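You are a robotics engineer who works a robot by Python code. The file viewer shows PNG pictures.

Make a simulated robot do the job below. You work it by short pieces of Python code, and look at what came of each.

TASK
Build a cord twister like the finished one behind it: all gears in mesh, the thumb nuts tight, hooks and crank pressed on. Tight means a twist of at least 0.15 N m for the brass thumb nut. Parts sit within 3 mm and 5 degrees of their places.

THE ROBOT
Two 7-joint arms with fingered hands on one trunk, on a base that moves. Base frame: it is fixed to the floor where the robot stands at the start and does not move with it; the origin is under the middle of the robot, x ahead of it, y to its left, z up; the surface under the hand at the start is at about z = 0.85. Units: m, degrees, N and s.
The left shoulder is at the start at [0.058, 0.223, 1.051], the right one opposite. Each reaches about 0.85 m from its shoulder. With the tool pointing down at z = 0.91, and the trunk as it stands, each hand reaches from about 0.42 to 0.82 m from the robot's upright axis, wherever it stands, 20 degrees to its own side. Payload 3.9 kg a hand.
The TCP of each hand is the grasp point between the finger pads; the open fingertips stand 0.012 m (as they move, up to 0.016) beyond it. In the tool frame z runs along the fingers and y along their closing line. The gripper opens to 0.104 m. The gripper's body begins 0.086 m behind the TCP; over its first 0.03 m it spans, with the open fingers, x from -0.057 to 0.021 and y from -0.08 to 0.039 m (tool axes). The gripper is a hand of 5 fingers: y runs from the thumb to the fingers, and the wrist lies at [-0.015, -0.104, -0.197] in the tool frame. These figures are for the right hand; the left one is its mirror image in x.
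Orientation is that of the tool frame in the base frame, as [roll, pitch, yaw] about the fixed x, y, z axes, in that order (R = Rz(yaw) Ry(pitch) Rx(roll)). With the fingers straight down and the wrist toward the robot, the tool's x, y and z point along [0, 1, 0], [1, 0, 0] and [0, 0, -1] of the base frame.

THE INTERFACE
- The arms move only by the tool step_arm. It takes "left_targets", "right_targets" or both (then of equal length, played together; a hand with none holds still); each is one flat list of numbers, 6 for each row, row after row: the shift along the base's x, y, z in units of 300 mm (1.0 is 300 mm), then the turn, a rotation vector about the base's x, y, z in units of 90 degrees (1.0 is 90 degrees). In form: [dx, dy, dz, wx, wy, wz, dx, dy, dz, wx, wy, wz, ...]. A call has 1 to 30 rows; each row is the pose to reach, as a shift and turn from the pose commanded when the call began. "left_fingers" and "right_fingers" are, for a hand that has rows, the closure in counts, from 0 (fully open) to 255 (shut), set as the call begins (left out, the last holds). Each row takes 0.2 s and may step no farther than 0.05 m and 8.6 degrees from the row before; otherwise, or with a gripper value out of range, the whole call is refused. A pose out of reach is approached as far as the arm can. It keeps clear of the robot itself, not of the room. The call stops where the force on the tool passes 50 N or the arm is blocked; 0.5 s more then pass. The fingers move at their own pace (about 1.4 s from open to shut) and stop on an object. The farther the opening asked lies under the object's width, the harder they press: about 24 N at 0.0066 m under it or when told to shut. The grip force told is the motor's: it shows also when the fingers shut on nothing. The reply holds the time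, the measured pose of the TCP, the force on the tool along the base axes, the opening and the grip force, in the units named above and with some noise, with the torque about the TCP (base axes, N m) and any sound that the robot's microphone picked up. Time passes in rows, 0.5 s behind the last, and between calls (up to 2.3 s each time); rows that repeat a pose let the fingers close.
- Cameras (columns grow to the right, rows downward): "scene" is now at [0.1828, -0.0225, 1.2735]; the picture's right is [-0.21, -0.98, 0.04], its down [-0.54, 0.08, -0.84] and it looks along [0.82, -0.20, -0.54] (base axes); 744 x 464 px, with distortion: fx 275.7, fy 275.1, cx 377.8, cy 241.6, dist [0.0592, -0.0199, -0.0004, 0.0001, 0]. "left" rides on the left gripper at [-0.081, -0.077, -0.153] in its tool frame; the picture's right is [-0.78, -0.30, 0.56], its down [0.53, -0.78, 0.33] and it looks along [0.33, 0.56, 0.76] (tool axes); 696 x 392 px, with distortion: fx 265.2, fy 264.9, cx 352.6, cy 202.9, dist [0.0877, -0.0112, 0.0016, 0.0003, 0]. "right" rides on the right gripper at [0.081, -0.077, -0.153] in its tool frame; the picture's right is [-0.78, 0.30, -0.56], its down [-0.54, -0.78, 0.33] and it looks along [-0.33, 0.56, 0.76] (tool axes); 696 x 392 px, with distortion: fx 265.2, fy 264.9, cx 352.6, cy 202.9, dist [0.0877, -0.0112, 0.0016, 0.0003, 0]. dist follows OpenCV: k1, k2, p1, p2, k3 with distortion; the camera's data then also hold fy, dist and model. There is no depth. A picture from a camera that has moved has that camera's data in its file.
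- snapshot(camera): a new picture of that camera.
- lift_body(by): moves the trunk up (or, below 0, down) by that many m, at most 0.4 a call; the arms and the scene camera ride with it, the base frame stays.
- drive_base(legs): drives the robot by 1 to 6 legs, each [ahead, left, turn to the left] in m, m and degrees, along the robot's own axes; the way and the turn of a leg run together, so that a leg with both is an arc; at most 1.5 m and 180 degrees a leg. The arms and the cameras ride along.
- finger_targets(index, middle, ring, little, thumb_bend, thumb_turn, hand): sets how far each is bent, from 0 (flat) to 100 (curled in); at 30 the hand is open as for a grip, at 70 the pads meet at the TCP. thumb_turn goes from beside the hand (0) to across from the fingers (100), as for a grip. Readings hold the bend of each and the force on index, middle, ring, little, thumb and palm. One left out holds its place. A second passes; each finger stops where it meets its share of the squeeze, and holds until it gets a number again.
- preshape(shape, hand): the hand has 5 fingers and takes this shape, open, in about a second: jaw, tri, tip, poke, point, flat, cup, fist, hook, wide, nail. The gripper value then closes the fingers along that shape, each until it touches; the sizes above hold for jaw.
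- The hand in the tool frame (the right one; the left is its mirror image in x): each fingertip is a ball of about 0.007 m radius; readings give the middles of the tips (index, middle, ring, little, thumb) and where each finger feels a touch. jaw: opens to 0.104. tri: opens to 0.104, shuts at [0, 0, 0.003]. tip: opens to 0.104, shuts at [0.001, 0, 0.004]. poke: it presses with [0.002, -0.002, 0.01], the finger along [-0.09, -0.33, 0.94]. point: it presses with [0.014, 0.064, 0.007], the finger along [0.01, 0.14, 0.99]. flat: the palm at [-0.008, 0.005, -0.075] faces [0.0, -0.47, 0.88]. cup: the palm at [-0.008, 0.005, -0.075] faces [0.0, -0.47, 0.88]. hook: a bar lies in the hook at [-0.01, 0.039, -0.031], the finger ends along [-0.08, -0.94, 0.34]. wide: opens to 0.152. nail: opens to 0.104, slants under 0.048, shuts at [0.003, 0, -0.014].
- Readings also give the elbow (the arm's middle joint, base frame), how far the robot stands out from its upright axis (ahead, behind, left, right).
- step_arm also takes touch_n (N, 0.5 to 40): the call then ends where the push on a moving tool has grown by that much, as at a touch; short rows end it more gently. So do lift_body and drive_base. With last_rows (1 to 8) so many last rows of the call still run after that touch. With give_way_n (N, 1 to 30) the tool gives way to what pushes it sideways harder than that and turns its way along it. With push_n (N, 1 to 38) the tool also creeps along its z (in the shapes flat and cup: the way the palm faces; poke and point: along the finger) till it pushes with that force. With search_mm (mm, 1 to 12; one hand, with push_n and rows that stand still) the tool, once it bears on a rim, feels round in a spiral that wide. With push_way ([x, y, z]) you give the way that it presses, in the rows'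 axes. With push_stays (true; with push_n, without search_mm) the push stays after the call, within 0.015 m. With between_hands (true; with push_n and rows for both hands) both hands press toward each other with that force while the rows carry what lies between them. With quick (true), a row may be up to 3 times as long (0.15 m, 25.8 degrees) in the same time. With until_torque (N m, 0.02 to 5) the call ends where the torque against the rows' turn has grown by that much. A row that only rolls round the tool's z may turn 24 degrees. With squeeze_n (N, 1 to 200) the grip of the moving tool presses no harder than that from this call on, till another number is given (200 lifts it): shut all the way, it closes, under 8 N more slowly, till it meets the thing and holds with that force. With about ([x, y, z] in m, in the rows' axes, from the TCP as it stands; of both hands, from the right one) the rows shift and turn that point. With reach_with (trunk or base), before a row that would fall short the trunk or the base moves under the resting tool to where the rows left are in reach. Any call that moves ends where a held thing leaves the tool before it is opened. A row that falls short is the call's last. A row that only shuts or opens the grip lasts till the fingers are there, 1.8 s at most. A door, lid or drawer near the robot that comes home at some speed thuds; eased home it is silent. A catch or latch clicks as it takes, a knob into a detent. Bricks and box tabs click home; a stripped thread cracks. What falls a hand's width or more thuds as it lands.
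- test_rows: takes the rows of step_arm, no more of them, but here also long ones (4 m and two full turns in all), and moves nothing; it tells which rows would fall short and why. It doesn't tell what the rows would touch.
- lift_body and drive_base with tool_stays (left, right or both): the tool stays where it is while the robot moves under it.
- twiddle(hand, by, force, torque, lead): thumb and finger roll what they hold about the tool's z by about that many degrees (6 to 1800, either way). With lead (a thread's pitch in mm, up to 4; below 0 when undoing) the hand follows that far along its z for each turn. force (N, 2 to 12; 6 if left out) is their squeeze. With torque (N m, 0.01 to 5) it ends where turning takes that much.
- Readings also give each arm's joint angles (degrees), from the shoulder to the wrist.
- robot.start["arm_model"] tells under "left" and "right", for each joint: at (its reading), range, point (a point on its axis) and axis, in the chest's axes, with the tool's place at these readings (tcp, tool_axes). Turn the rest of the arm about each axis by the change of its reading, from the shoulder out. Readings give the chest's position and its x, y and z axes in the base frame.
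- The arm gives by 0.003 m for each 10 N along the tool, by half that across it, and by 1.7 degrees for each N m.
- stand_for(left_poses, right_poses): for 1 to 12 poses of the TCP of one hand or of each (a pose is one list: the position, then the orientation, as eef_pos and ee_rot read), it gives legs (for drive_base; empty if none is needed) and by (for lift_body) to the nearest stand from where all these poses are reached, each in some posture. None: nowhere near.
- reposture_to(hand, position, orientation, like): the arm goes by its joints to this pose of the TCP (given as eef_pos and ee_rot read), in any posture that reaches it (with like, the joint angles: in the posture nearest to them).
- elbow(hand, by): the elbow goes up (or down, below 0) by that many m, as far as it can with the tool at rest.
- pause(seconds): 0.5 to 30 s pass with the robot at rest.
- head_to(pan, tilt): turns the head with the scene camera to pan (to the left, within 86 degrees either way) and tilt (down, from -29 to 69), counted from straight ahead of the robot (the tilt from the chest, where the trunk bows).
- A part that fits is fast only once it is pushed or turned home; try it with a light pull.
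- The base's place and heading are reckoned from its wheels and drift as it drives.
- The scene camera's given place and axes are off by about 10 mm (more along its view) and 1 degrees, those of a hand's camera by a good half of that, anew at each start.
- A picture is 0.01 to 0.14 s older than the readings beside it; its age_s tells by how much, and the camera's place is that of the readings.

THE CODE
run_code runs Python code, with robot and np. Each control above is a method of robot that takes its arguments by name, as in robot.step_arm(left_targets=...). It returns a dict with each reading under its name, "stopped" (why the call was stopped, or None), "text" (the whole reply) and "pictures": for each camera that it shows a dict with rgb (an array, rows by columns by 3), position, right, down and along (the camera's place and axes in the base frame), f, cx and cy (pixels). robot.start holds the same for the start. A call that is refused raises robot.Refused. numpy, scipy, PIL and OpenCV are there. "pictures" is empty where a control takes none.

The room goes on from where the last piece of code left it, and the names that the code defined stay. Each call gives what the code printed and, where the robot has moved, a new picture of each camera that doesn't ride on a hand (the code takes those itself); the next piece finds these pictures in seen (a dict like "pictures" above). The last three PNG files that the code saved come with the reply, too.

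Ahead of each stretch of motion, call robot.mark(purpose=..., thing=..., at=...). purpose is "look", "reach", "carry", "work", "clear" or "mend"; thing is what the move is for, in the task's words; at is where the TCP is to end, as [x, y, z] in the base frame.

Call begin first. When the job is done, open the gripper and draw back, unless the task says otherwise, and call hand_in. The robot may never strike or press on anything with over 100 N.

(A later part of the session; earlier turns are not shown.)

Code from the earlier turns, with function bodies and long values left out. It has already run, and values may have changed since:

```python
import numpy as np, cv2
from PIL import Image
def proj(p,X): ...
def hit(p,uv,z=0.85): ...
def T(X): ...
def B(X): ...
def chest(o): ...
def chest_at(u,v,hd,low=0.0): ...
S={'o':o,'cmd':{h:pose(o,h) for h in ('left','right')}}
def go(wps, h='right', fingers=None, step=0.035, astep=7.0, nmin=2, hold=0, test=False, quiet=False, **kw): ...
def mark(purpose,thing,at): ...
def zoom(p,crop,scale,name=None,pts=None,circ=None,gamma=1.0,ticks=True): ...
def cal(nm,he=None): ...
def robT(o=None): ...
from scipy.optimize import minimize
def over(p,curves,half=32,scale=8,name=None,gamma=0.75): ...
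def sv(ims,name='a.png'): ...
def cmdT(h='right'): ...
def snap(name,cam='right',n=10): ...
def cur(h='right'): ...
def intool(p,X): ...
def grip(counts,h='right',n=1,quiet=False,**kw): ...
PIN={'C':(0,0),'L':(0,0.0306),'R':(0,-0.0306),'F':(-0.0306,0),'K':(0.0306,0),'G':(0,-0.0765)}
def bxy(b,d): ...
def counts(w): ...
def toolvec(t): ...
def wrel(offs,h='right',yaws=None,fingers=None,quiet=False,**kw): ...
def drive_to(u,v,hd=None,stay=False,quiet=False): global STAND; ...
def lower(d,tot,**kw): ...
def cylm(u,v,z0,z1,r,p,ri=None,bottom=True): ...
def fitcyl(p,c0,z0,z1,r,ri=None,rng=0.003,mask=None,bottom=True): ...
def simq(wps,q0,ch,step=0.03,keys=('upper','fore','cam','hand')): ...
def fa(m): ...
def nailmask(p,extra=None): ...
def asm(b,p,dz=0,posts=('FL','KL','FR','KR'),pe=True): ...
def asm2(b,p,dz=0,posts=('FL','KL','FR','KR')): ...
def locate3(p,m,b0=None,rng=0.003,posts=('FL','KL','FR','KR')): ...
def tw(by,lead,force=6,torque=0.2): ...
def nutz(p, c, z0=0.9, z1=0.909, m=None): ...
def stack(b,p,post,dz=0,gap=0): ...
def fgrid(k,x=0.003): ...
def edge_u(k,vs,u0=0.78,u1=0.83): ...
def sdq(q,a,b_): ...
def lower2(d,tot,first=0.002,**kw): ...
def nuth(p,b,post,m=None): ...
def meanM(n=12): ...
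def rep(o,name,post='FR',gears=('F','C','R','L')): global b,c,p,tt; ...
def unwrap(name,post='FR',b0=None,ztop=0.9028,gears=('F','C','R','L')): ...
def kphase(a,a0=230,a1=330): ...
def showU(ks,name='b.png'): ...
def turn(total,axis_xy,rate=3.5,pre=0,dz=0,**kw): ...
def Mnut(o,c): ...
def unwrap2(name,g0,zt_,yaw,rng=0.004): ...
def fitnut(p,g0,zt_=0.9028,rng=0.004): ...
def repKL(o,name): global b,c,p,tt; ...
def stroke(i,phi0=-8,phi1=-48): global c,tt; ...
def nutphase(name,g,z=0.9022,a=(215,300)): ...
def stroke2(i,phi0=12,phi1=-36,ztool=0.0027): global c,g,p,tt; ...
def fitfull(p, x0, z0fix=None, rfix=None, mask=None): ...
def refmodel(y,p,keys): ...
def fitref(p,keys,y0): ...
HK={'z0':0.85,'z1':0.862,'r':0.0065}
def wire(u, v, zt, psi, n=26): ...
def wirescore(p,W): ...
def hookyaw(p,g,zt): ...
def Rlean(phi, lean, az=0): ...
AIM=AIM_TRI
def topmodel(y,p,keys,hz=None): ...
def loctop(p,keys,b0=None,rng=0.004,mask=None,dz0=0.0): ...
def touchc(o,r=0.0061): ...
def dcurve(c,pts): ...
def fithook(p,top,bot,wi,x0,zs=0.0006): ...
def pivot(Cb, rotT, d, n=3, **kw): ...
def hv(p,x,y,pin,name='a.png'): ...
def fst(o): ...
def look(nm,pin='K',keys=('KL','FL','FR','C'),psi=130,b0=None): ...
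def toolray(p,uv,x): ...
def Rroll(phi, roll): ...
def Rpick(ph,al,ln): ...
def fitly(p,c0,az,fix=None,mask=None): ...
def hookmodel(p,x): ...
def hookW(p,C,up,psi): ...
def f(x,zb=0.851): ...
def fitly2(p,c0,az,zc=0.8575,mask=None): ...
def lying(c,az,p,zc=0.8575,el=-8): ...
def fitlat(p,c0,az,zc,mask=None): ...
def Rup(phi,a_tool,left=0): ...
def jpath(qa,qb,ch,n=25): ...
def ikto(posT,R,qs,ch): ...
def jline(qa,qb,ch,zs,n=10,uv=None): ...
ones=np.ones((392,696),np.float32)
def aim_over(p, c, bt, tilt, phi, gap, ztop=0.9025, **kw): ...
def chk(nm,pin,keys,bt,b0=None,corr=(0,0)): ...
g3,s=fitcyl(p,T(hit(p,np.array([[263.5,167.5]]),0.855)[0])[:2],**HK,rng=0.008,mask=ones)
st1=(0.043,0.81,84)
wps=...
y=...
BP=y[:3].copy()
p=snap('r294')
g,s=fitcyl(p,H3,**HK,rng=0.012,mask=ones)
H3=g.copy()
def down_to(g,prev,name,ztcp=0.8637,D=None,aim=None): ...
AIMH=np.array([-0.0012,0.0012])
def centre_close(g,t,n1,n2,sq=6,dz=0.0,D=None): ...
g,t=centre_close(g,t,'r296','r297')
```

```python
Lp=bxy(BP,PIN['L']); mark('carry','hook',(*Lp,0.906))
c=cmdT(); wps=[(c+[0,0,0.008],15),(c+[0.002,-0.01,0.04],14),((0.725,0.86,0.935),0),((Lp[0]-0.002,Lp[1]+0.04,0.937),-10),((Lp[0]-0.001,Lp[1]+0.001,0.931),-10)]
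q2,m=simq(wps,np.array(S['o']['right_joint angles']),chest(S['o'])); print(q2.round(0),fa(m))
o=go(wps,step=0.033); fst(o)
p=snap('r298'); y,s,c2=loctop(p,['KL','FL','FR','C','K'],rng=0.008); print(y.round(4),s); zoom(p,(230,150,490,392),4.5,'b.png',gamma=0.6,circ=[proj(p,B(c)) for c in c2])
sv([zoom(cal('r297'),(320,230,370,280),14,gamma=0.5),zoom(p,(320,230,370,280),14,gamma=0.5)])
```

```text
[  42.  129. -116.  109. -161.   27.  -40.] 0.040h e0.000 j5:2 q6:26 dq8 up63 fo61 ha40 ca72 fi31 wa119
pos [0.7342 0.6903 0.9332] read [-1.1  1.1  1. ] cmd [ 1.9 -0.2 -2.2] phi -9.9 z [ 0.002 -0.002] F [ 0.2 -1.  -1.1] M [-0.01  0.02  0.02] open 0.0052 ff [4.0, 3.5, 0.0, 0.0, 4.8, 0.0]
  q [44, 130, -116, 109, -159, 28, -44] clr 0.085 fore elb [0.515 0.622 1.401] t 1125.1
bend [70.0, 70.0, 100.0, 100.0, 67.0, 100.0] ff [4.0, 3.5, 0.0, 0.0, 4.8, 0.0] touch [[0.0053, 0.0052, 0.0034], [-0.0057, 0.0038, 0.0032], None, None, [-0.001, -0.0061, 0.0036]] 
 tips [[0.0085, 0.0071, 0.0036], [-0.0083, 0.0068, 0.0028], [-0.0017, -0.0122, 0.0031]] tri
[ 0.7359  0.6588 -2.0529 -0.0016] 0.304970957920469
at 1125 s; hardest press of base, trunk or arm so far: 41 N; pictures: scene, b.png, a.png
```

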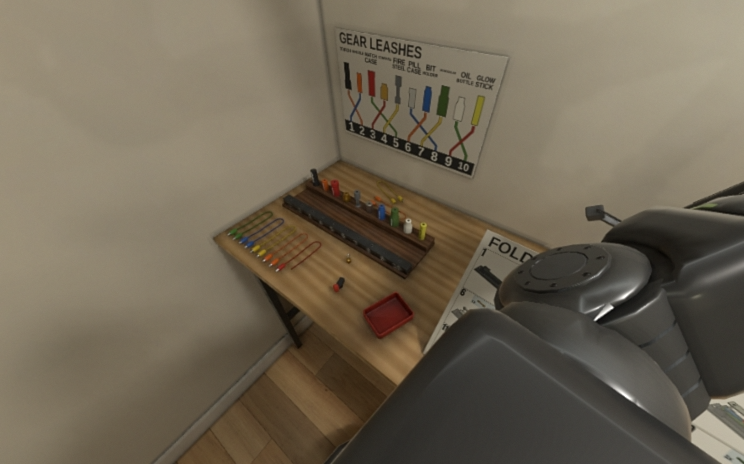

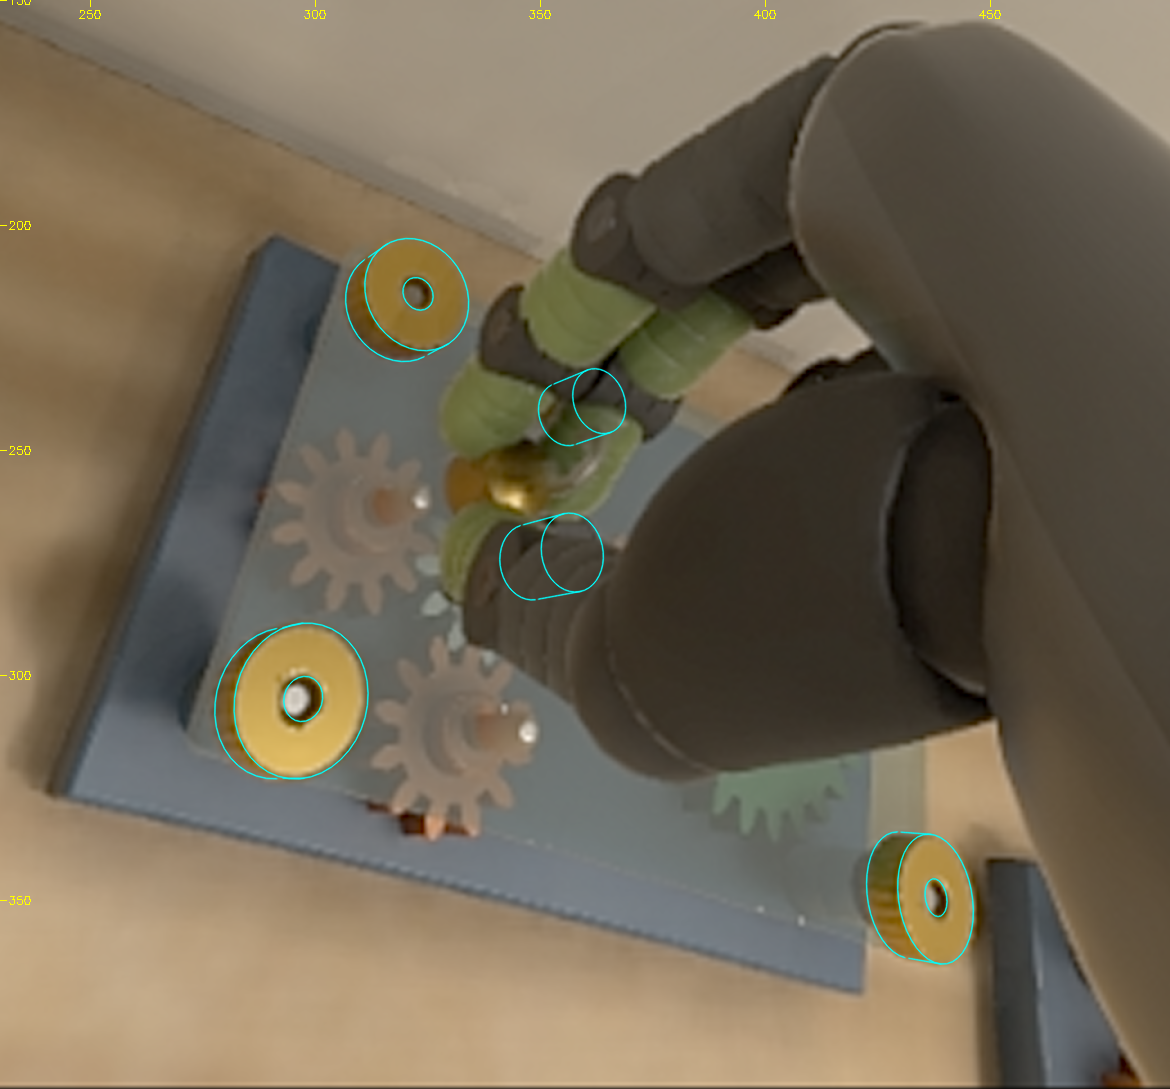

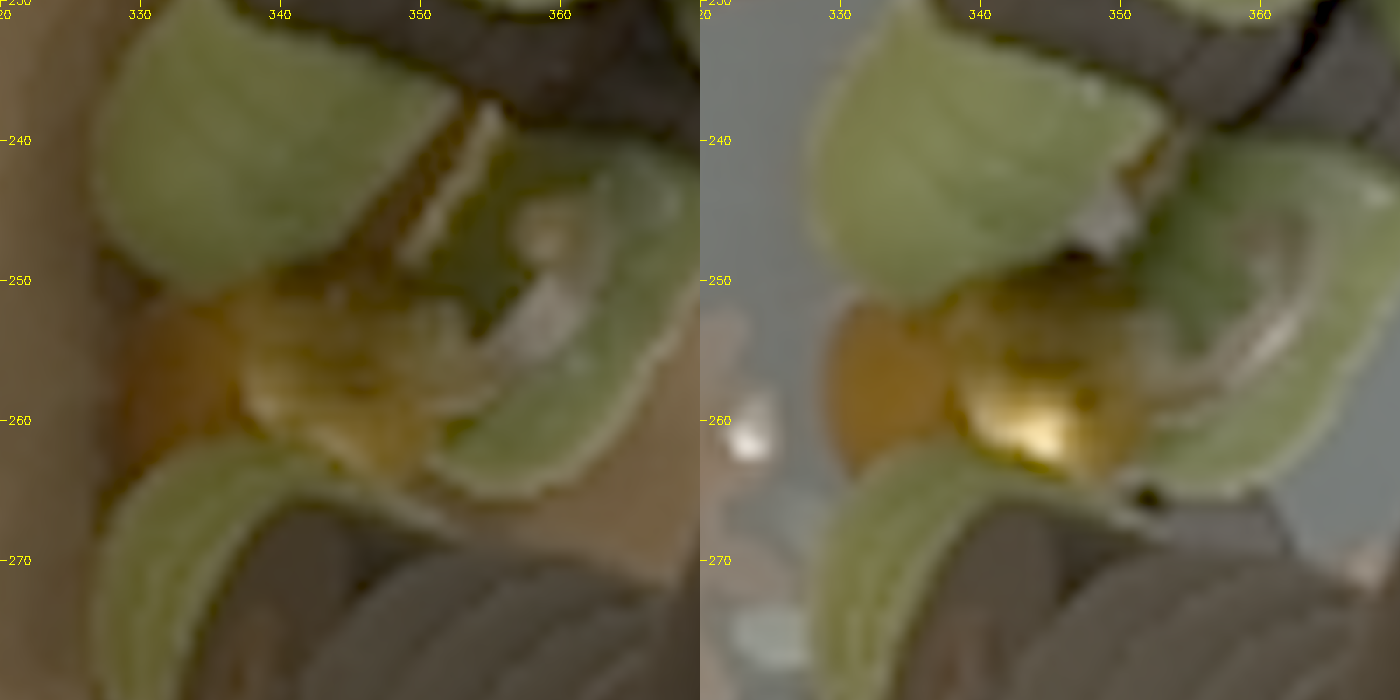

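```python
from scipy.ndimage import map_coordinates, gaussian_filter
def hubbot(p,zb,x0=(-0.001,0.0015),span=38):
    # fit hub's bottom circle (tool xy at tool depth zb) to the visible left arc, by the orange-to-background edge
    im=p['f32']; ch_=gaussian_filter((im[...,0]-im[...,2])/(im.sum(2)+20),0.5); P,R=p['pose']
    cam=R.T@(p['position']-P); a0=np.arctan2(cam[1],cam[0])+np.radians(8); an=a0+np.radians(np.linspace(-span,span,15))
    def sc(x):
        f=lambda r:proj(p,(P+(R@np.c_[x[0]+r*np.cos(an),x[1]+r*np.sin(an),np.full(len(an),zb)].T).T))
        a,b=f(0.0065-0.0006),f(0.0065+0.0006)
        return -(map_coordinates(ch_,a[:,::-1].T,order=3)-map_coordinates(ch_,b[:,::-1].T,order=3)).mean()
    G=[(sc(np.array(x0)+[dx,dy]),dx,dy) for dx in np.arange(-0.002,0.0021,0.0005) for dy in np.arange(-0.002,0.0021,0.0005)]; _,dx,dy=min(G)
    r=minimize(lambda z:sc(np.array(x0)+[dx,dy]+z*3e-4),[0,0],method='Nelder-Mead',options=dict(initial_simplex=[[0,0],[1,0],[0,1]],xatol=0.05,fatol=1e-6)); return np.r_[np.array(x0)+[dx,dy]+r.x*3e-4,zb],-r.fun
for nm,zb in (('r284',0.0132),('r287',0.0133),('r288',0.0133),('r289',0.0133),('r296',0.0141),('r298',0.0141)): print(nm,hubbot(cal(nm),zb))
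p=cal('r298')
for k,uv in {'L':(323.5,260.8),'F':(347.2,312.6)}.items():
    h_=T(hit(p,np.array([uv]),0.9025+y[3])[0]); print(k,h_.round(4),((h_[:2]-bxy(y,PIN[k]))*1e3).round(1),intool(p,h_).round(4))
```

```text
r284 (array([-0.00123474,  0.00081994,  0.0132    ]), 0.1839078962802887)
r287 (array([-0.0016622 ,  0.00159602,  0.0133    ]), 0.16316671669483185)
r288 (array([-0.00178999,  0.00155339,  0.0133    ]), 0.11138354986906052)
r289 (array([-0.00173379,  0.00179062,  0.0133    ]), 0.13704703748226166)
r296 (array([-0.00081352,  0.00101366,  0.0141    ]), 0.13685470819473267)
r298 (array([-0.0011446 ,  0.00217534,  0.0141    ]), 0.2011474072933197)
L [0.7368 0.6899 0.9009] [-0.2  0.7] [0.0001 0.0026 0.0323]
F [0.7049 0.6605 0.9009] [-0.5  0.6] [-0.0343 -0.0238  0.0323]
at 1125 s; hardest press of base, trunk or arm so far: 41 N; pictures: none, as the robot has not moved
```

```python
BP=y[:3].copy(); bt=np.array([-0.0011,0.0021,0.0141]); c=bxy(y,PIN['L'])+[-0.0001,0.0003]
o=aim_over(p,c,bt,(-1,-1.5),-10,0.003,ztop=0.9025+y[3],touch_n=2)
p,y,d=chk('r299','L',('KL','FL','FR'),bt,corr=np.array([-0.0001,0.0003])); print(hubbot(p,0.0141))
```

```text
pos [0.734  0.6901 0.919 ] read [1.  1.4 0.1] cmd [ 2.3  0.9 -2. ] phi -10.0 z [-0.026 -0.006] F [-0.5  0.3 -0.2] M [-0.02 -0.03 -0.04] open 0.0053 ff [4.2, 3.5, 0.1, 0.0, 4.7, 0.0]
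  q [47, 129, -118, 108, -155, 27, -48] clr 0.085 fore elb [0.519 0.618 1.389] t 1126.4
[ 0.7364  0.6587 -1.9339 -0.0021] 0.43 shaft - hub bottom (mm) [ 1.84  0.83 -4.41]
(array([-0.00127267,  0.00205309,  0.0141    ]), 0.1670365035533905)
at 1126 s; hardest press of base, trunk or arm so far: 41 N; pictures: scene, a.png, b.png
```

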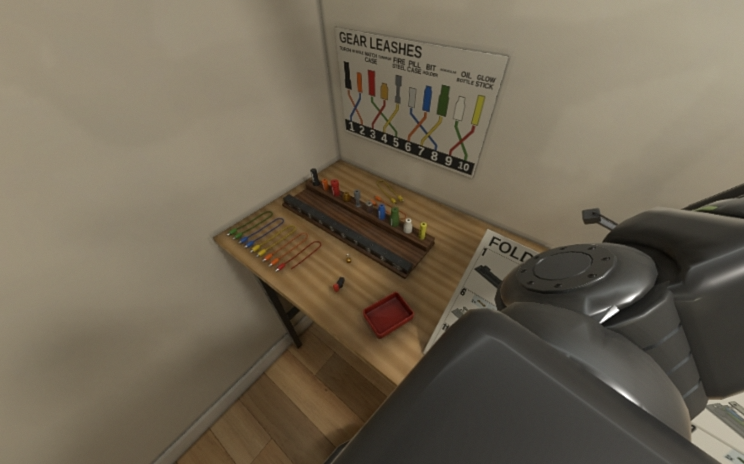

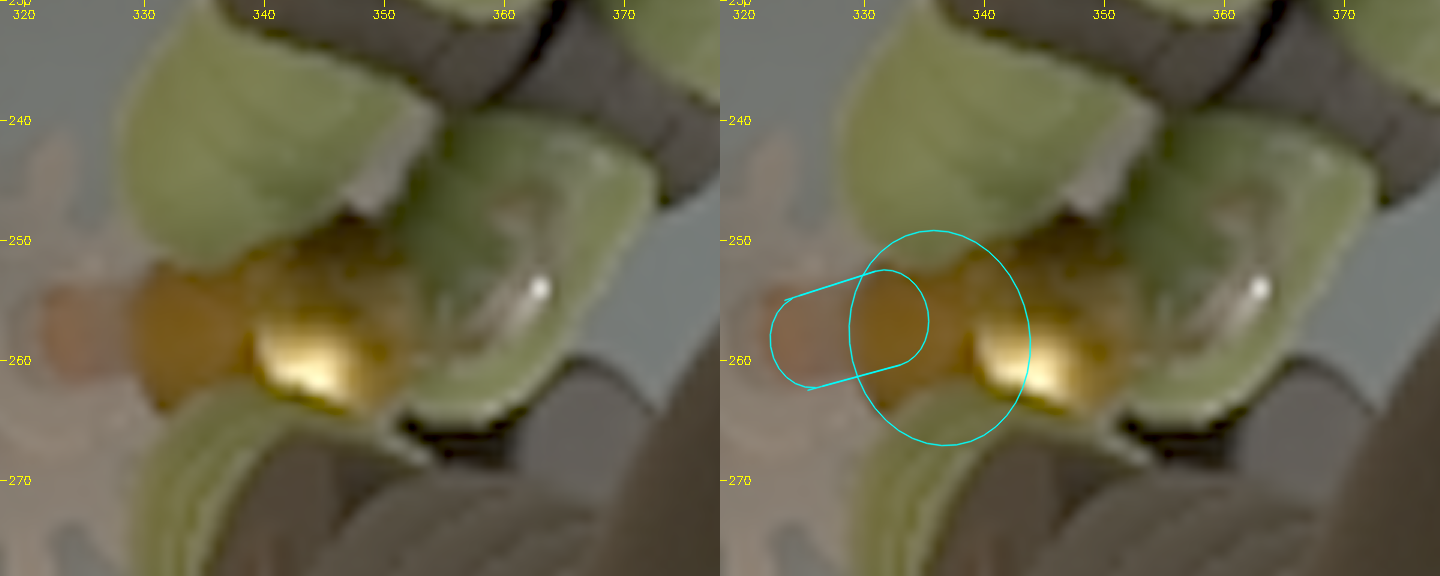

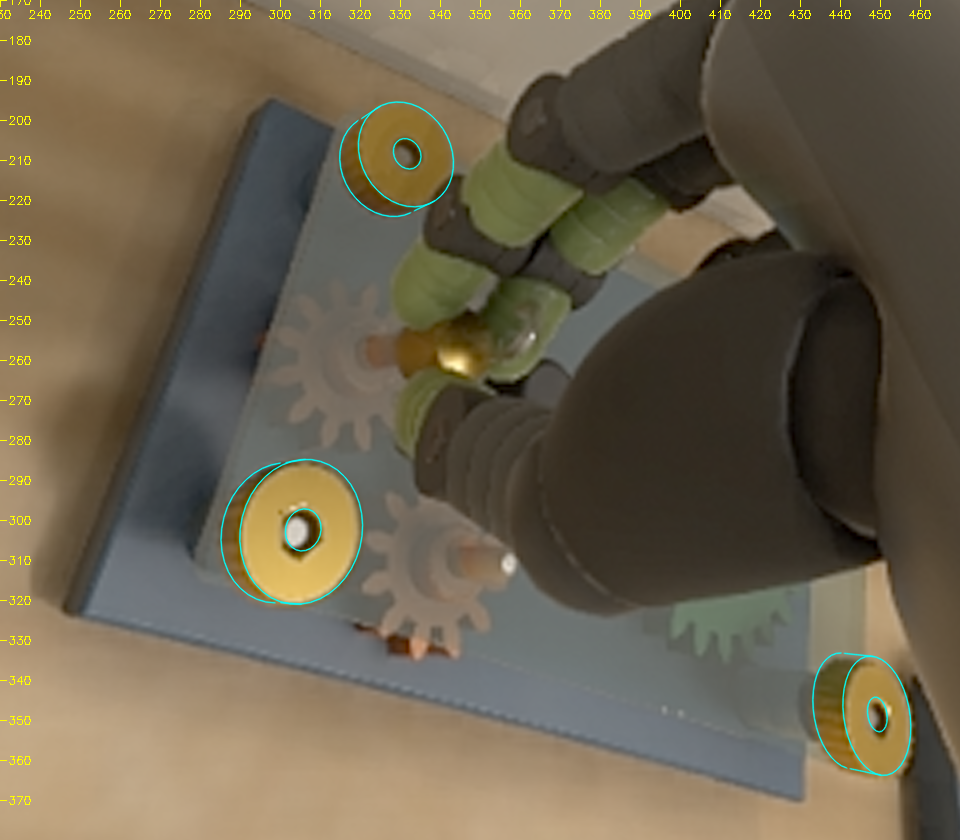

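```python
mark('work','hook',(*cur()[:2],0.906))
o=lower((0.0012,0.0009),0.013,touch_n=2.0); fst(o)
p,y,d=chk('r300','L',('KL','FL','FR'),bt,corr=np.array([-0.0001,0.0003])); print(hubbot(p,0.0141))
```

```text
pos [0.7363 0.6901 0.9051] read [ 0.1  2.1 -0.6] cmd [ 0.   0.7 -0.2] phi -10.0 z [-0.025 -0.007] F [-0.5  0.3  0.7] M [-0.03 -0.04 -0.01] open 0.0056 ff [4.4, 3.2, 0.0, 0.0, 4.7, 0.0]
  q [50, 127, -120, 106, -157, 28, -47] clr 0.083 fore elb [0.525 0.618 1.377] t 1129.2
  STOPPED: stopped in row 10 (right hand): the force on the tool changed by as much as was asked; the commanded pose now 
  SOUND snap
bend [70.0, 70.0, 100.0, 100.0, 67.0, 100.0] ff [4.4, 3.2, 0.0, 0.0, 4.7, 0.0] touch [[0.0054, 0.0058, 0.003], [-0.0048, 0.0039, 0.0029], None, None, [-0.0003, -0.0064, 0.0022]] 
 tips [[0.0085, 0.0071, 0.0036], [-0.0091, 0.0074, 0.0027], [0.0003, -0.0124, 0.0027]] tri
[ 0.7361  0.6579 -2.0515 -0.0024] 0.39 shaft - hub bottom (mm) [-0.71  0.09  9.08]
(array([-0.00133909,  0.00237241,  0.0141    ]), 0.21209518611431122)
at 1129 s; hardest press of base, trunk or arm so far: 41 N; pictures: scene, a.png, b.png
```

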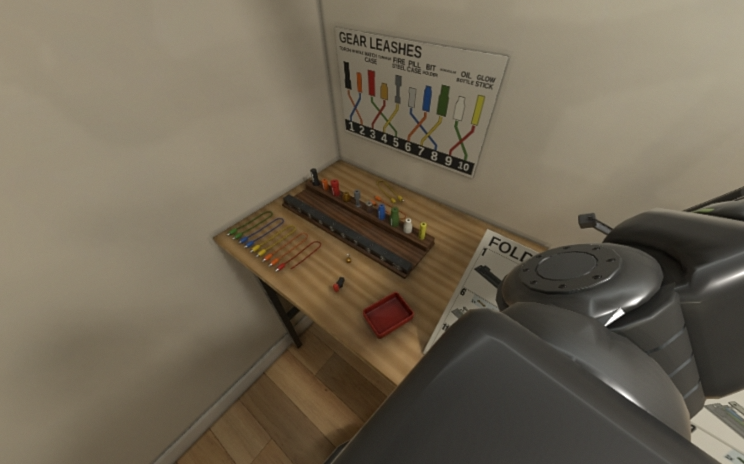

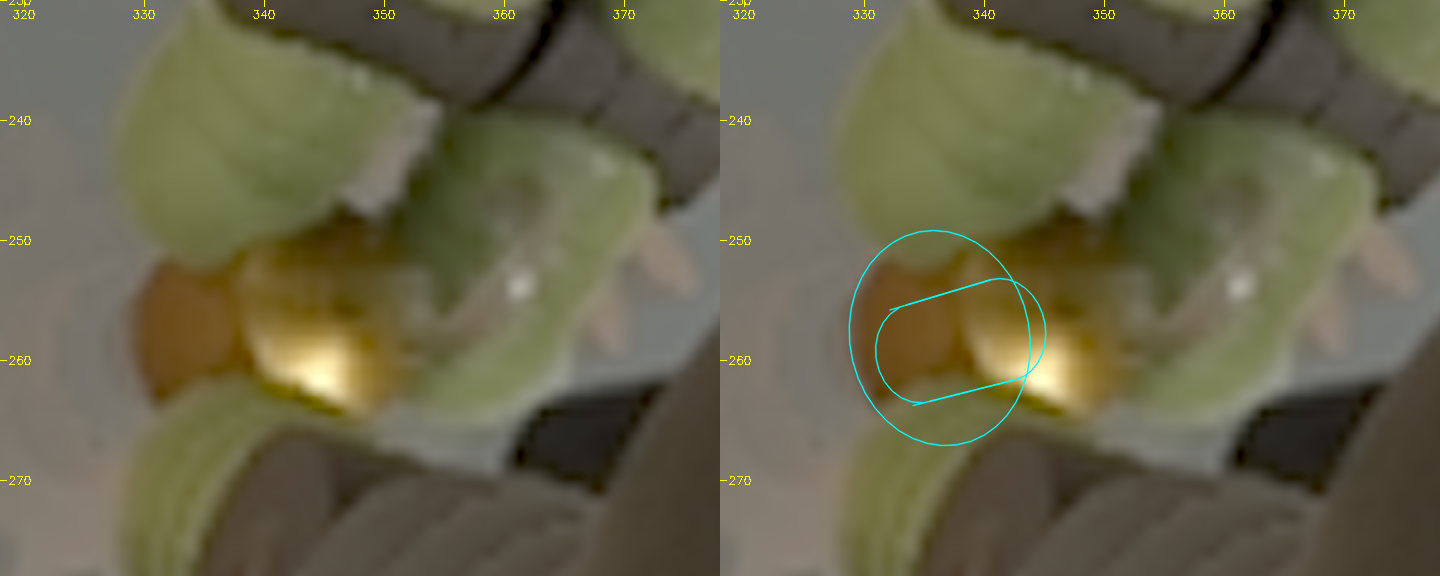

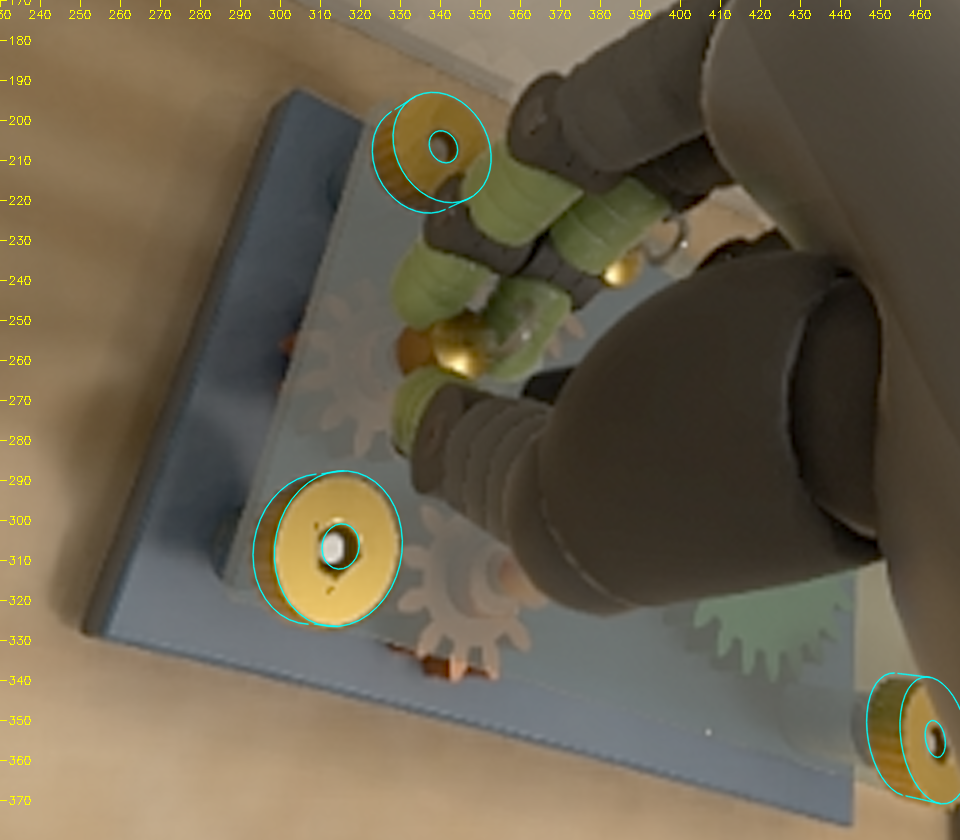

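```python
def pullcheck(tn=2.4,steps=(0.0006,0.0012,0.0018,0.0023,0.0023)):
    f0=T(S['o']['right_wrist_force']); z0=cur()[2]
    o=wrel([(0,0,z) for z in steps],touch_n=tn); print('F',T(o['right_wrist_force']).round(1),'change',(T(o['right_wrist_force'])-f0).round(1),'rose %.1f mm'%((cur()[2]-z0)*1e3)); return o
o=pullcheck(2.8); fst(o)
p,y,d=chk('r301','L',('KL','FL','FR'),bt,corr=np.array([-0.0001,0.0003])); print(hubbot(p,0.0141))
```

```text
pos [0.7354 0.6908 0.9062] read [-0.2  2.1  0.2] cmd [ 0.9 -0.1  1.1] phi -10.0 z [-0.026 -0.008] F [ 0.3 -0.9 -1.1] M [-0.01  0.02 -0.01] open 0.0056 ff [4.3, 3.6, 0.1, 0.0, 4.3, 0.1]
  q [49, 127, -120, 106, -156, 28, -47] clr 0.083 fore elb [0.525 0.618 1.378] t 1130.5
F [ 0.3 -0.9 -1.1] change [ 0.9 -1.2 -1.8] rose 1.0 mm
bend [70.0, 70.0, 100.0, 100.0, 67.0, 100.0] ff [4.3, 3.6, 0.1, 0.0, 4.3, 0.1] touch [[0.0058, 0.0047, 0.0038], [-0.0053, 0.0047, 0.0035], None, None, [0.0005, -0.0058, 0.0021]] 
 tips [[0.0085, 0.0071, 0.0036], [-0.0091, 0.0074, 0.0027], [0.0003, -0.0124, 0.0027]] tri
[ 0.7359  0.658  -2.0473 -0.0026] 0.39 shaft - hub bottom (mm) [-0.04 -0.6   7.84]
(array([-0.00129891,  0.00239698,  0.0141    ]), 0.21173714101314545)
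at 1131 s; hardest press of base, trunk or arm so far: 41 N; pictures: scene, a.png, b.png
```

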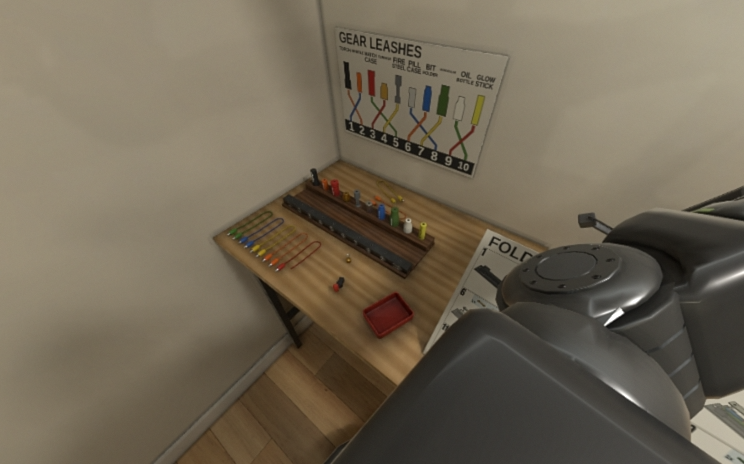

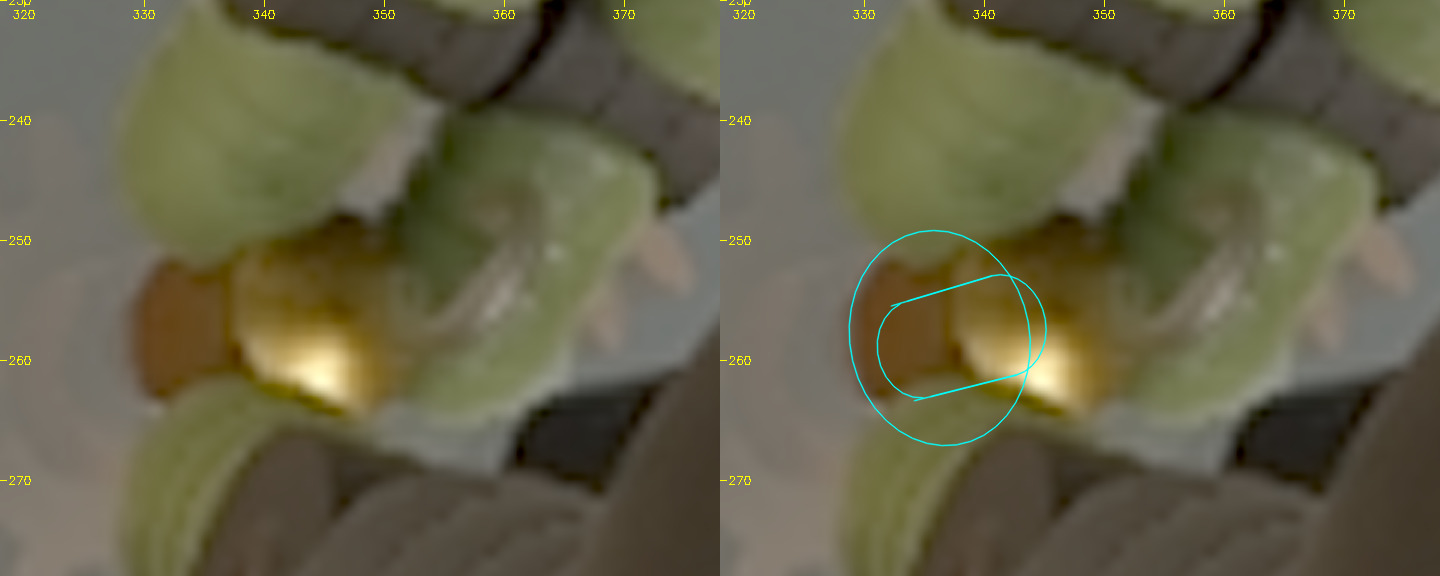

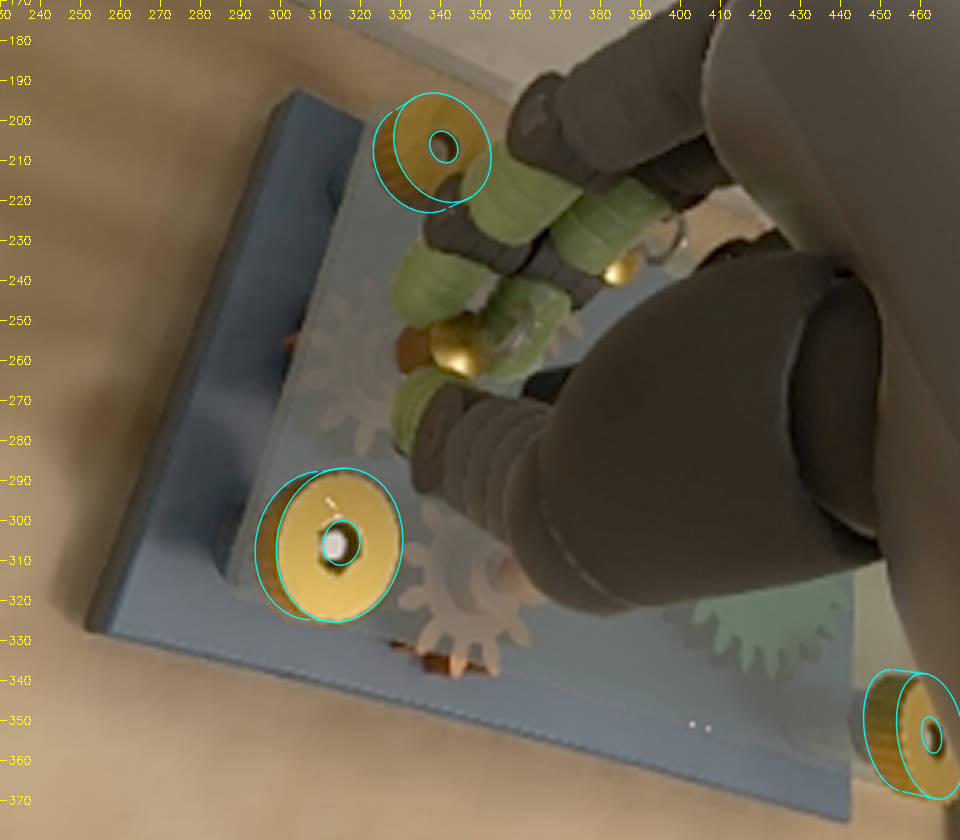

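```python
o=pullcheck(1.8,(0.0005,0.001,0.0013,0.0013,0.0013)); fst(o)
p,y,d=chk('r302','L',('KL','FL','FR'),bt,corr=np.array([-0.0001,0.0003])); print(hubbot(p,0.0141))
```

```text
pos [0.7358 0.6909 0.9067] read [-0.5  1.7 -0.2] cmd [-0.2  0.6 -0.1] phi -10.0 z [-0.025 -0.007] F [ 0.   0.4 -1.5] M [ 0.01 -0.01  0.  ] open 0.0057 ff [4.1, 3.2, 0.0, 0.0, 4.2, 0.0]
  q [49, 127, -120, 106, -157, 28, -47] clr 0.083 fore elb [0.525 0.618 1.378] t 1131.9
  STOPPED: stopped in row 4 (right hand): the force on the tool changed by as much as was asked; the commanded pose now l
F [ 0.   0.4 -1.5] change [-0.3  1.3 -0.4] rose 0.5 mm
bend [70.0, 70.0, 100.0, 100.0, 67.0, 100.0] ff [4.1, 3.2, 0.0, 0.0, 4.2, 0.0] touch [[0.0053, 0.0059, 0.0034], [-0.0047, 0.0051, 0.0034], None, None, [0.0003, -0.006, 0.001]] 
 tips [[0.0086, 0.0085, 0.0044], [-0.0095, 0.0073, 0.004], [-0.0001, -0.0109, 0.0026]] tri
[ 0.7362  0.6584 -2.0641 -0.0021] 0.39 shaft - hub bottom (mm) [-0.07 -0.25  7.89]
(array([-0.00113755,  0.00241233,  0.0141    ]), 0.20042352378368378)
at 1132 s; hardest press of base, trunk or arm so far: 41 N; pictures: scene, a.png, b.png
```

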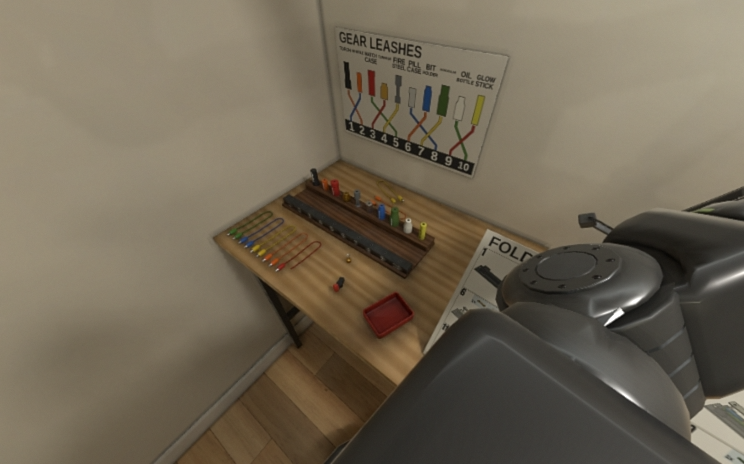

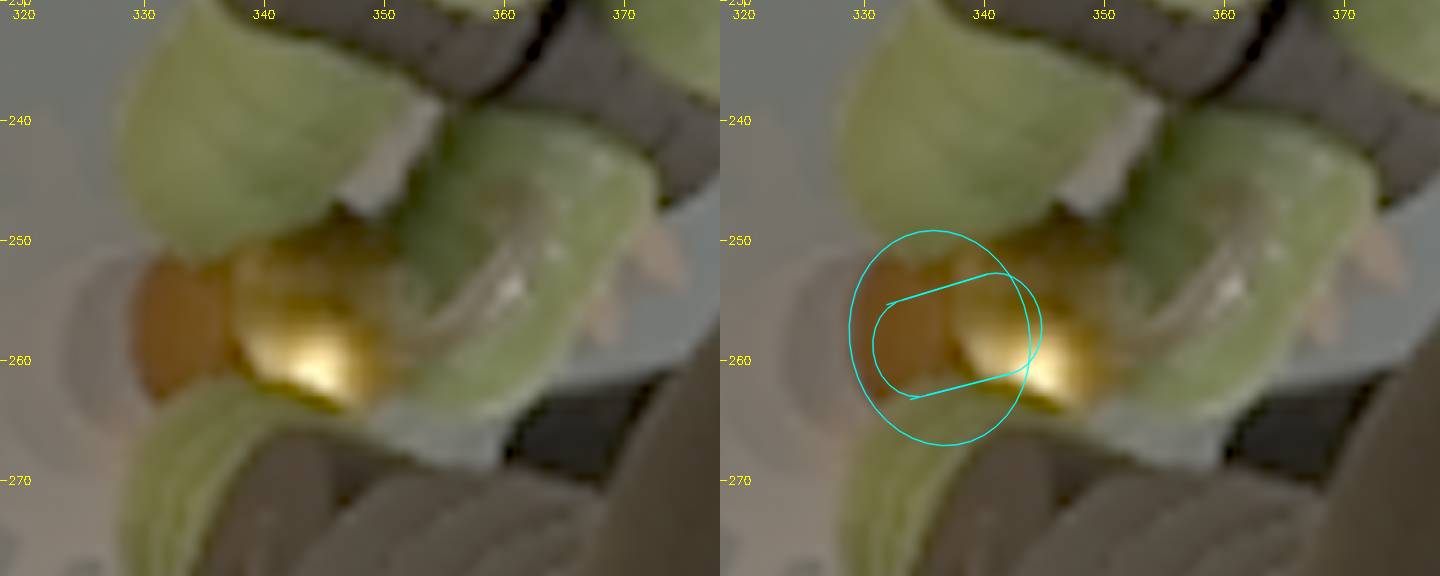

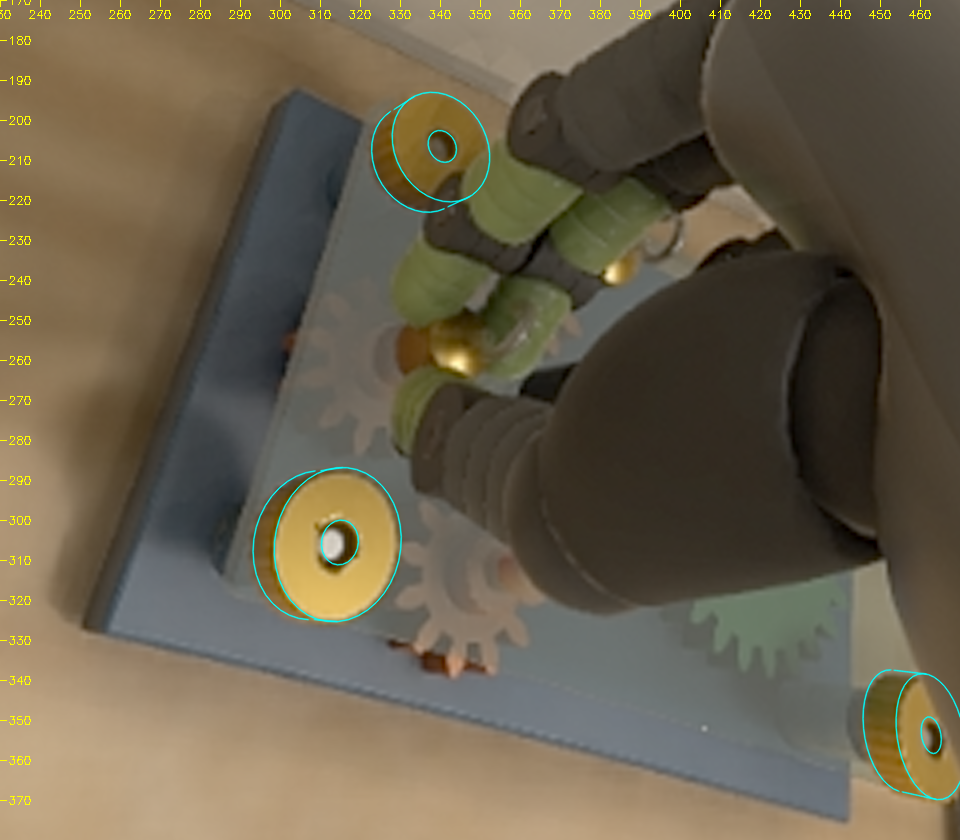

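```python
BP=y[:3].copy(); o=S['o']; q0=np.array(o['right_joint angles']); ch=chest(o); st0=robT(); print(np.round(st0,3))
H4=np.array([0.435,1.221]); CR=np.array([0.372,1.19])
up_=[(cur()+[0,0,0.043],-10)]
import itertools
for via,phi in [((0.70,0.95,1.02),15),((0.68,1.05,1.02),15),((0.62,1.10,1.02),20)]:
    q1,m=simq(up_+[((0.72,0.85,0.99),5),(via,phi)],q0,ch); print(via,q1.round(0),fa(m))
    for st in [(-0.135,0.93,76),(-0.135,0.95,84),(-0.10,0.93,84),(-0.10,0.93,95),(-0.06,0.90,100)]:
        q2,a_,b_=sdq(q1,st0,st); c2=chest_at(*st)
        for ph in (10,25):
            q3,m=simq([((*H4,0.99),ph),((*H4,0.863),ph)],q2,c2); print('   ',st,a_,b_,ph,q3.round(0),fa(m))
```

```text
[ 0.045  0.814 83.8  ]
(0.7, 0.95, 1.02) [  18.  127.  -64.  119. -129.   37.  -70.] 0.087f e0.000 j5:8 q6:25 dq6 up174 fo87 ha98 ca108 fi153 wa117
    (-0.135, 0.93, 76) worst (-0.003, 'hand')  tcp [0.531 0.984 1.012] phi 7  10 [  16.   57.  -28.   99. -160.   87.  -90.] 0.019h e0.000 j5:4 q6:41 dq20 up42 fo52 ha19 ca82 fi11 wa342
    (-0.135, 0.93, 76) worst (-0.003, 'hand')  tcp [0.531 0.984 1.012] phi 7  25 [  10.   61.  -24.  101. -157.   75. -101.] 0.019h e0.000 j5:6 q6:40 dq16 up42 fo52 ha19 ca81 fi12 wa341
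    (-0.135, 0.95, 84) worst (0.054, 'hand')  tcp [0.517 1.096 1.012] phi 15  10 [  -1.   78.  -27.  108. -149.   78.  -70.] 0.046h e0.000 j5:15 q6:42 dq8 up54 fo64 ha46 ca165 fi11 wa337
    (-0.135, 0.95, 84) worst (0.054, 'hand')  tcp [0.517 1.096 1.012] phi 15  25 [   0.   86.  -36.  109. -150.   62.  -73.] 0.042h e0.000 j5:13 q6:40 dq7 up80 fo83 ha42 ca161 fi12 wa337
    (-0.1, 0.93, 84) worst (0.056, 'hand')  tcp [0.552 1.076 1.012] phi 15  10 [   1.   68.  -23.  109. -155.   88.  -75.] 0.011u e0.000 j5:9 q6:42 dq10 up11 fo21 ha46 ca141 fi11 wa302
    (-0.1, 0.93, 84) worst (0.056, 'hand')  tcp [0.552 1.076 1.012] phi 15  25 [  -2.   77.  -27.  112. -153.   72.  -79.] 0.023u e0.000 j5:10 q6:41 dq7 up23 fo33 ha42 ca139 fi12 wa303
    (-0.1, 0.93, 95) worst (0.055, 'fing')  tcp [0.513 1.198 1.012] phi 26  10 [   6.   94.  -52.  116. -144.   70.  -45.] 0.046h e0.000 j4:17 q6:43 dq10 up119 fo124 ha46 ca165 fi11 wa306
    (-0.1, 0.93, 95) worst (0.055, 'fing')  tcp [0.513 1.198 1.012] phi 26  25 [  11.   98.  -62.  117. -153.   59.  -50.] 0.042h e0.000 j5:10 q6:41 dq7 up134 fo128 ha42 ca161 fi12 wa306
    (-0.06, 0.9, 100) worst (0.055, 'fing')  tcp [0.527 1.22  1.012] phi 31  10 [   6.   94.  -52.  118. -143.   75.  -40.] 0.046h e0.000 j4:13 q6:42 dq9 up117 fo123 ha46 ca165 fi11 wa274
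    (-0.06, 0.9, 100) worst (0.055, 'fing')  tcp [0.527 1.22  1.012] phi 31  25 [  10.   98.  -61.  121. -152.   64.  -45.] 0.042h e0.000 j5:11 q6:42 dq9 up131 fo127 ha42 ca161 fi12 wa274
(0.68, 1.05, 1.02) [  11.  112.  -40.  113. -123.   57.  -77.] 0.085f e0.000 j5:8 q6:25 dq6 up158 fo85 ha92 ca109 fi85 wa117
    (-0.135, 0.93, 76) worst (0.056, 'fing')  tcp [0.525 1.086 1.012] phi 7  10 [  16.   57.  -28.   99. -160.   87.  -90.] 0.042u e0.000 j5:4 q6:62 dq20 up42 fo52 ha46 ca165 fi11 wa350
    (-0.135, 0.93, 76) worst (0.056, 'fing')  tcp [0.525 1.086 1.012] phi 7  25 [  10.   61.  -24.  101. -157.   75. -101.] 0.041u e0.000 j5:7 q6:61 dq14 up41 fo51 ha42 ca161 fi12 wa347
    (-0.135, 0.95, 84) worst (0.055, 'fing')  tcp [0.497 1.196 1.012] phi 15  10 [   1.   79.  -29.  108. -149.   77.  -69.] 0.046h e0.000 j5:15 q6:62 dq9 up55 fo65 ha46 ca165 fi11 wa337
    (-0.135, 0.95, 84) worst (0.055, 'fing')  tcp [0.497 1.196 1.012] phi 15  25 [   2.   87.  -38.  109. -150.   62.  -73.] 0.042h e0.000 j5:13 q6:58 dq4 up80 fo83 ha42 ca161 fi12 wa337
    (-0.1, 0.93, 84) worst (0.055, 'fing')  tcp [0.532 1.176 1.012] phi 15  10 [   2.   69.  -24.  109. -154.   87.  -74.] 0.012u e0.000 j5:9 q6:62 dq12 up12 fo22 ha46 ca165 fi11 wa303
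    (-0.1, 0.93, 84) worst (0.055, 'fing')  tcp [0.532 1.176 1.012] phi 15  25 [  -0.   78.  -29.  112. -153.   72.  -78.] 0.025u e0.000 j5:10 q6:60 dq6 up25 fo35 ha42 ca161 fi12 wa302
    (-0.1, 0.93, 95) worst (0.055, 'fing')  tcp [0.473 1.292 1.012] phi 26  10 [   5.   94.  -51.  116. -144.   70.  -45.] 0.046h e0.000 j4:17 q6:58 dq8 up119 fo125 ha46 ca165 fi11 wa306
    (-0.1, 0.93, 95) worst (0.055, 'fing')  tcp [0.473 1.292 1.012] phi 26  25 [  10.   98.  -61.  117. -153.   59.  -50.] 0.042h e0.000 j5:10 q6:55 dq7 up134 fo129 ha42 ca161 fi12 wa307
    (-0.06, 0.9, 100) worst (0.055, 'fing')  tcp [0.48  1.311 1.012] phi 31  10 [   5.   94.  -51.  118. -143.   75.  -40.] 0.046h e0.000 j4:14 q6:58 dq8 up117 fo123 ha46 ca165 fi11 wa274
    (-0.06, 0.9, 100) worst (0.055, 'fing')  tcp [0.48  1.311 1.012] phi 31  25 [   9.   98.  -60.  121. -152.   64.  -45.] 0.042h e0.000 j5:11 q6:57 dq7 up132 fo128 ha42 ca161 fi12 wa274
(0.62, 1.1, 1.02) [   8.   98.  -24.  116. -128.   75.  -81.] 0.073f e0.000 j5:8 q6:25 dq7 up118 fo73 ha78 ca96 fi64 wa117
    (-0.135, 0.93, 76) worst (0.055, 'fing')  tcp [0.472 1.143 1.012] phi 12  10 [  17.   58.  -29.   99. -159.   87.  -89.] 0.042u e0.000 j5:4 q6:85 dq15 up42 fo52 ha46 ca165 fi11 wa347
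    (-0.135, 0.93, 76) worst (0.055, 'fing')  tcp [0.472 1.143 1.012] phi 12  25 [  11.   62.  -26.  101. -156.   75. -100.] 0.042u e0.000 j5:7 q6:74 dq14 up42 fo52 ha42 ca161 fi12 wa346
    (-0.135, 0.95, 84) worst (0.055, 'fing')  tcp [0.437 1.246 1.012] phi 20  10 [   2.   79.  -31.  108. -148.   77.  -68.] 0.046h e0.000 j5:15 q6:75 dq5 up56 fo66 ha46 ca165 fi11 wa337
    (-0.135, 0.95, 84) worst (0.055, 'fing')  tcp [0.437 1.246 1.012] phi 20  25 [   2.   87.  -38.  109. -150.   62.  -73.] 0.042h e0.000 j5:13 q6:61 dq7 up80 fo83 ha42 ca161 fi12 wa337
    (-0.1, 0.93, 84) worst (0.055, 'fing')  tcp [0.472 1.226 1.012] phi 20  10 [   4.   70.  -27.  109. -153.   87.  -72.] 0.013u e0.000 j5:10 q6:80 dq10 up13 fo23 ha46 ca165 fi11 wa303
    (-0.1, 0.93, 84) worst (0.055, 'fing')  tcp [0.472 1.226 1.012] phi 20  25 [   1.   78.  -31.  112. -153.   72.  -77.] 0.027u e0.000 j5:11 q6:71 dq4 up27 fo36 ha42 ca161 fi12 wa302
    (-0.1, 0.93, 95) worst (0.055, 'fing')  tcp [0.405 1.33  1.012] phi 31  10 [   5.   94.  -51.  116. -144.   70.  -45.] 0.046h e0.000 j4:17 q6:65 dq8 up119 fo125 ha46 ca165 fi11 wa306
    (-0.1, 0.93, 95) worst (0.055, 'fing')  tcp [0.405 1.33  1.012] phi 31  25 [  10.   98.  -60.  117. -153.   59.  -50.] 0.042h e0.000 j5:10 q6:54 dq10 up135 fo129 ha42 ca161 fi12 wa307
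    (-0.06, 0.9, 100) worst (0.055, 'fing')  tcp [0.408 1.342 1.012] phi 36  10 [   5.   94.  -50.  118. -143.   75.  -40.] 0.046h e0.000 j4:13 q6:68 dq8 up118 fo123 ha46 ca165 fi11 wa274
    (-0.06, 0.9, 100) worst (0.055, 'fing')  tcp [0.408 1.342 1.012] phi 36  25 [   8.   98.  -59.  121. -152.   64.  -45.] 0.042h e0.000 j5:11 q6:59 dq9 up133 fo128 ha42 ca161 fi12 wa274
at 1132 s; hardest press of base, trunk or arm so far: 41 N; pictures: none, as the robot has not moved
```

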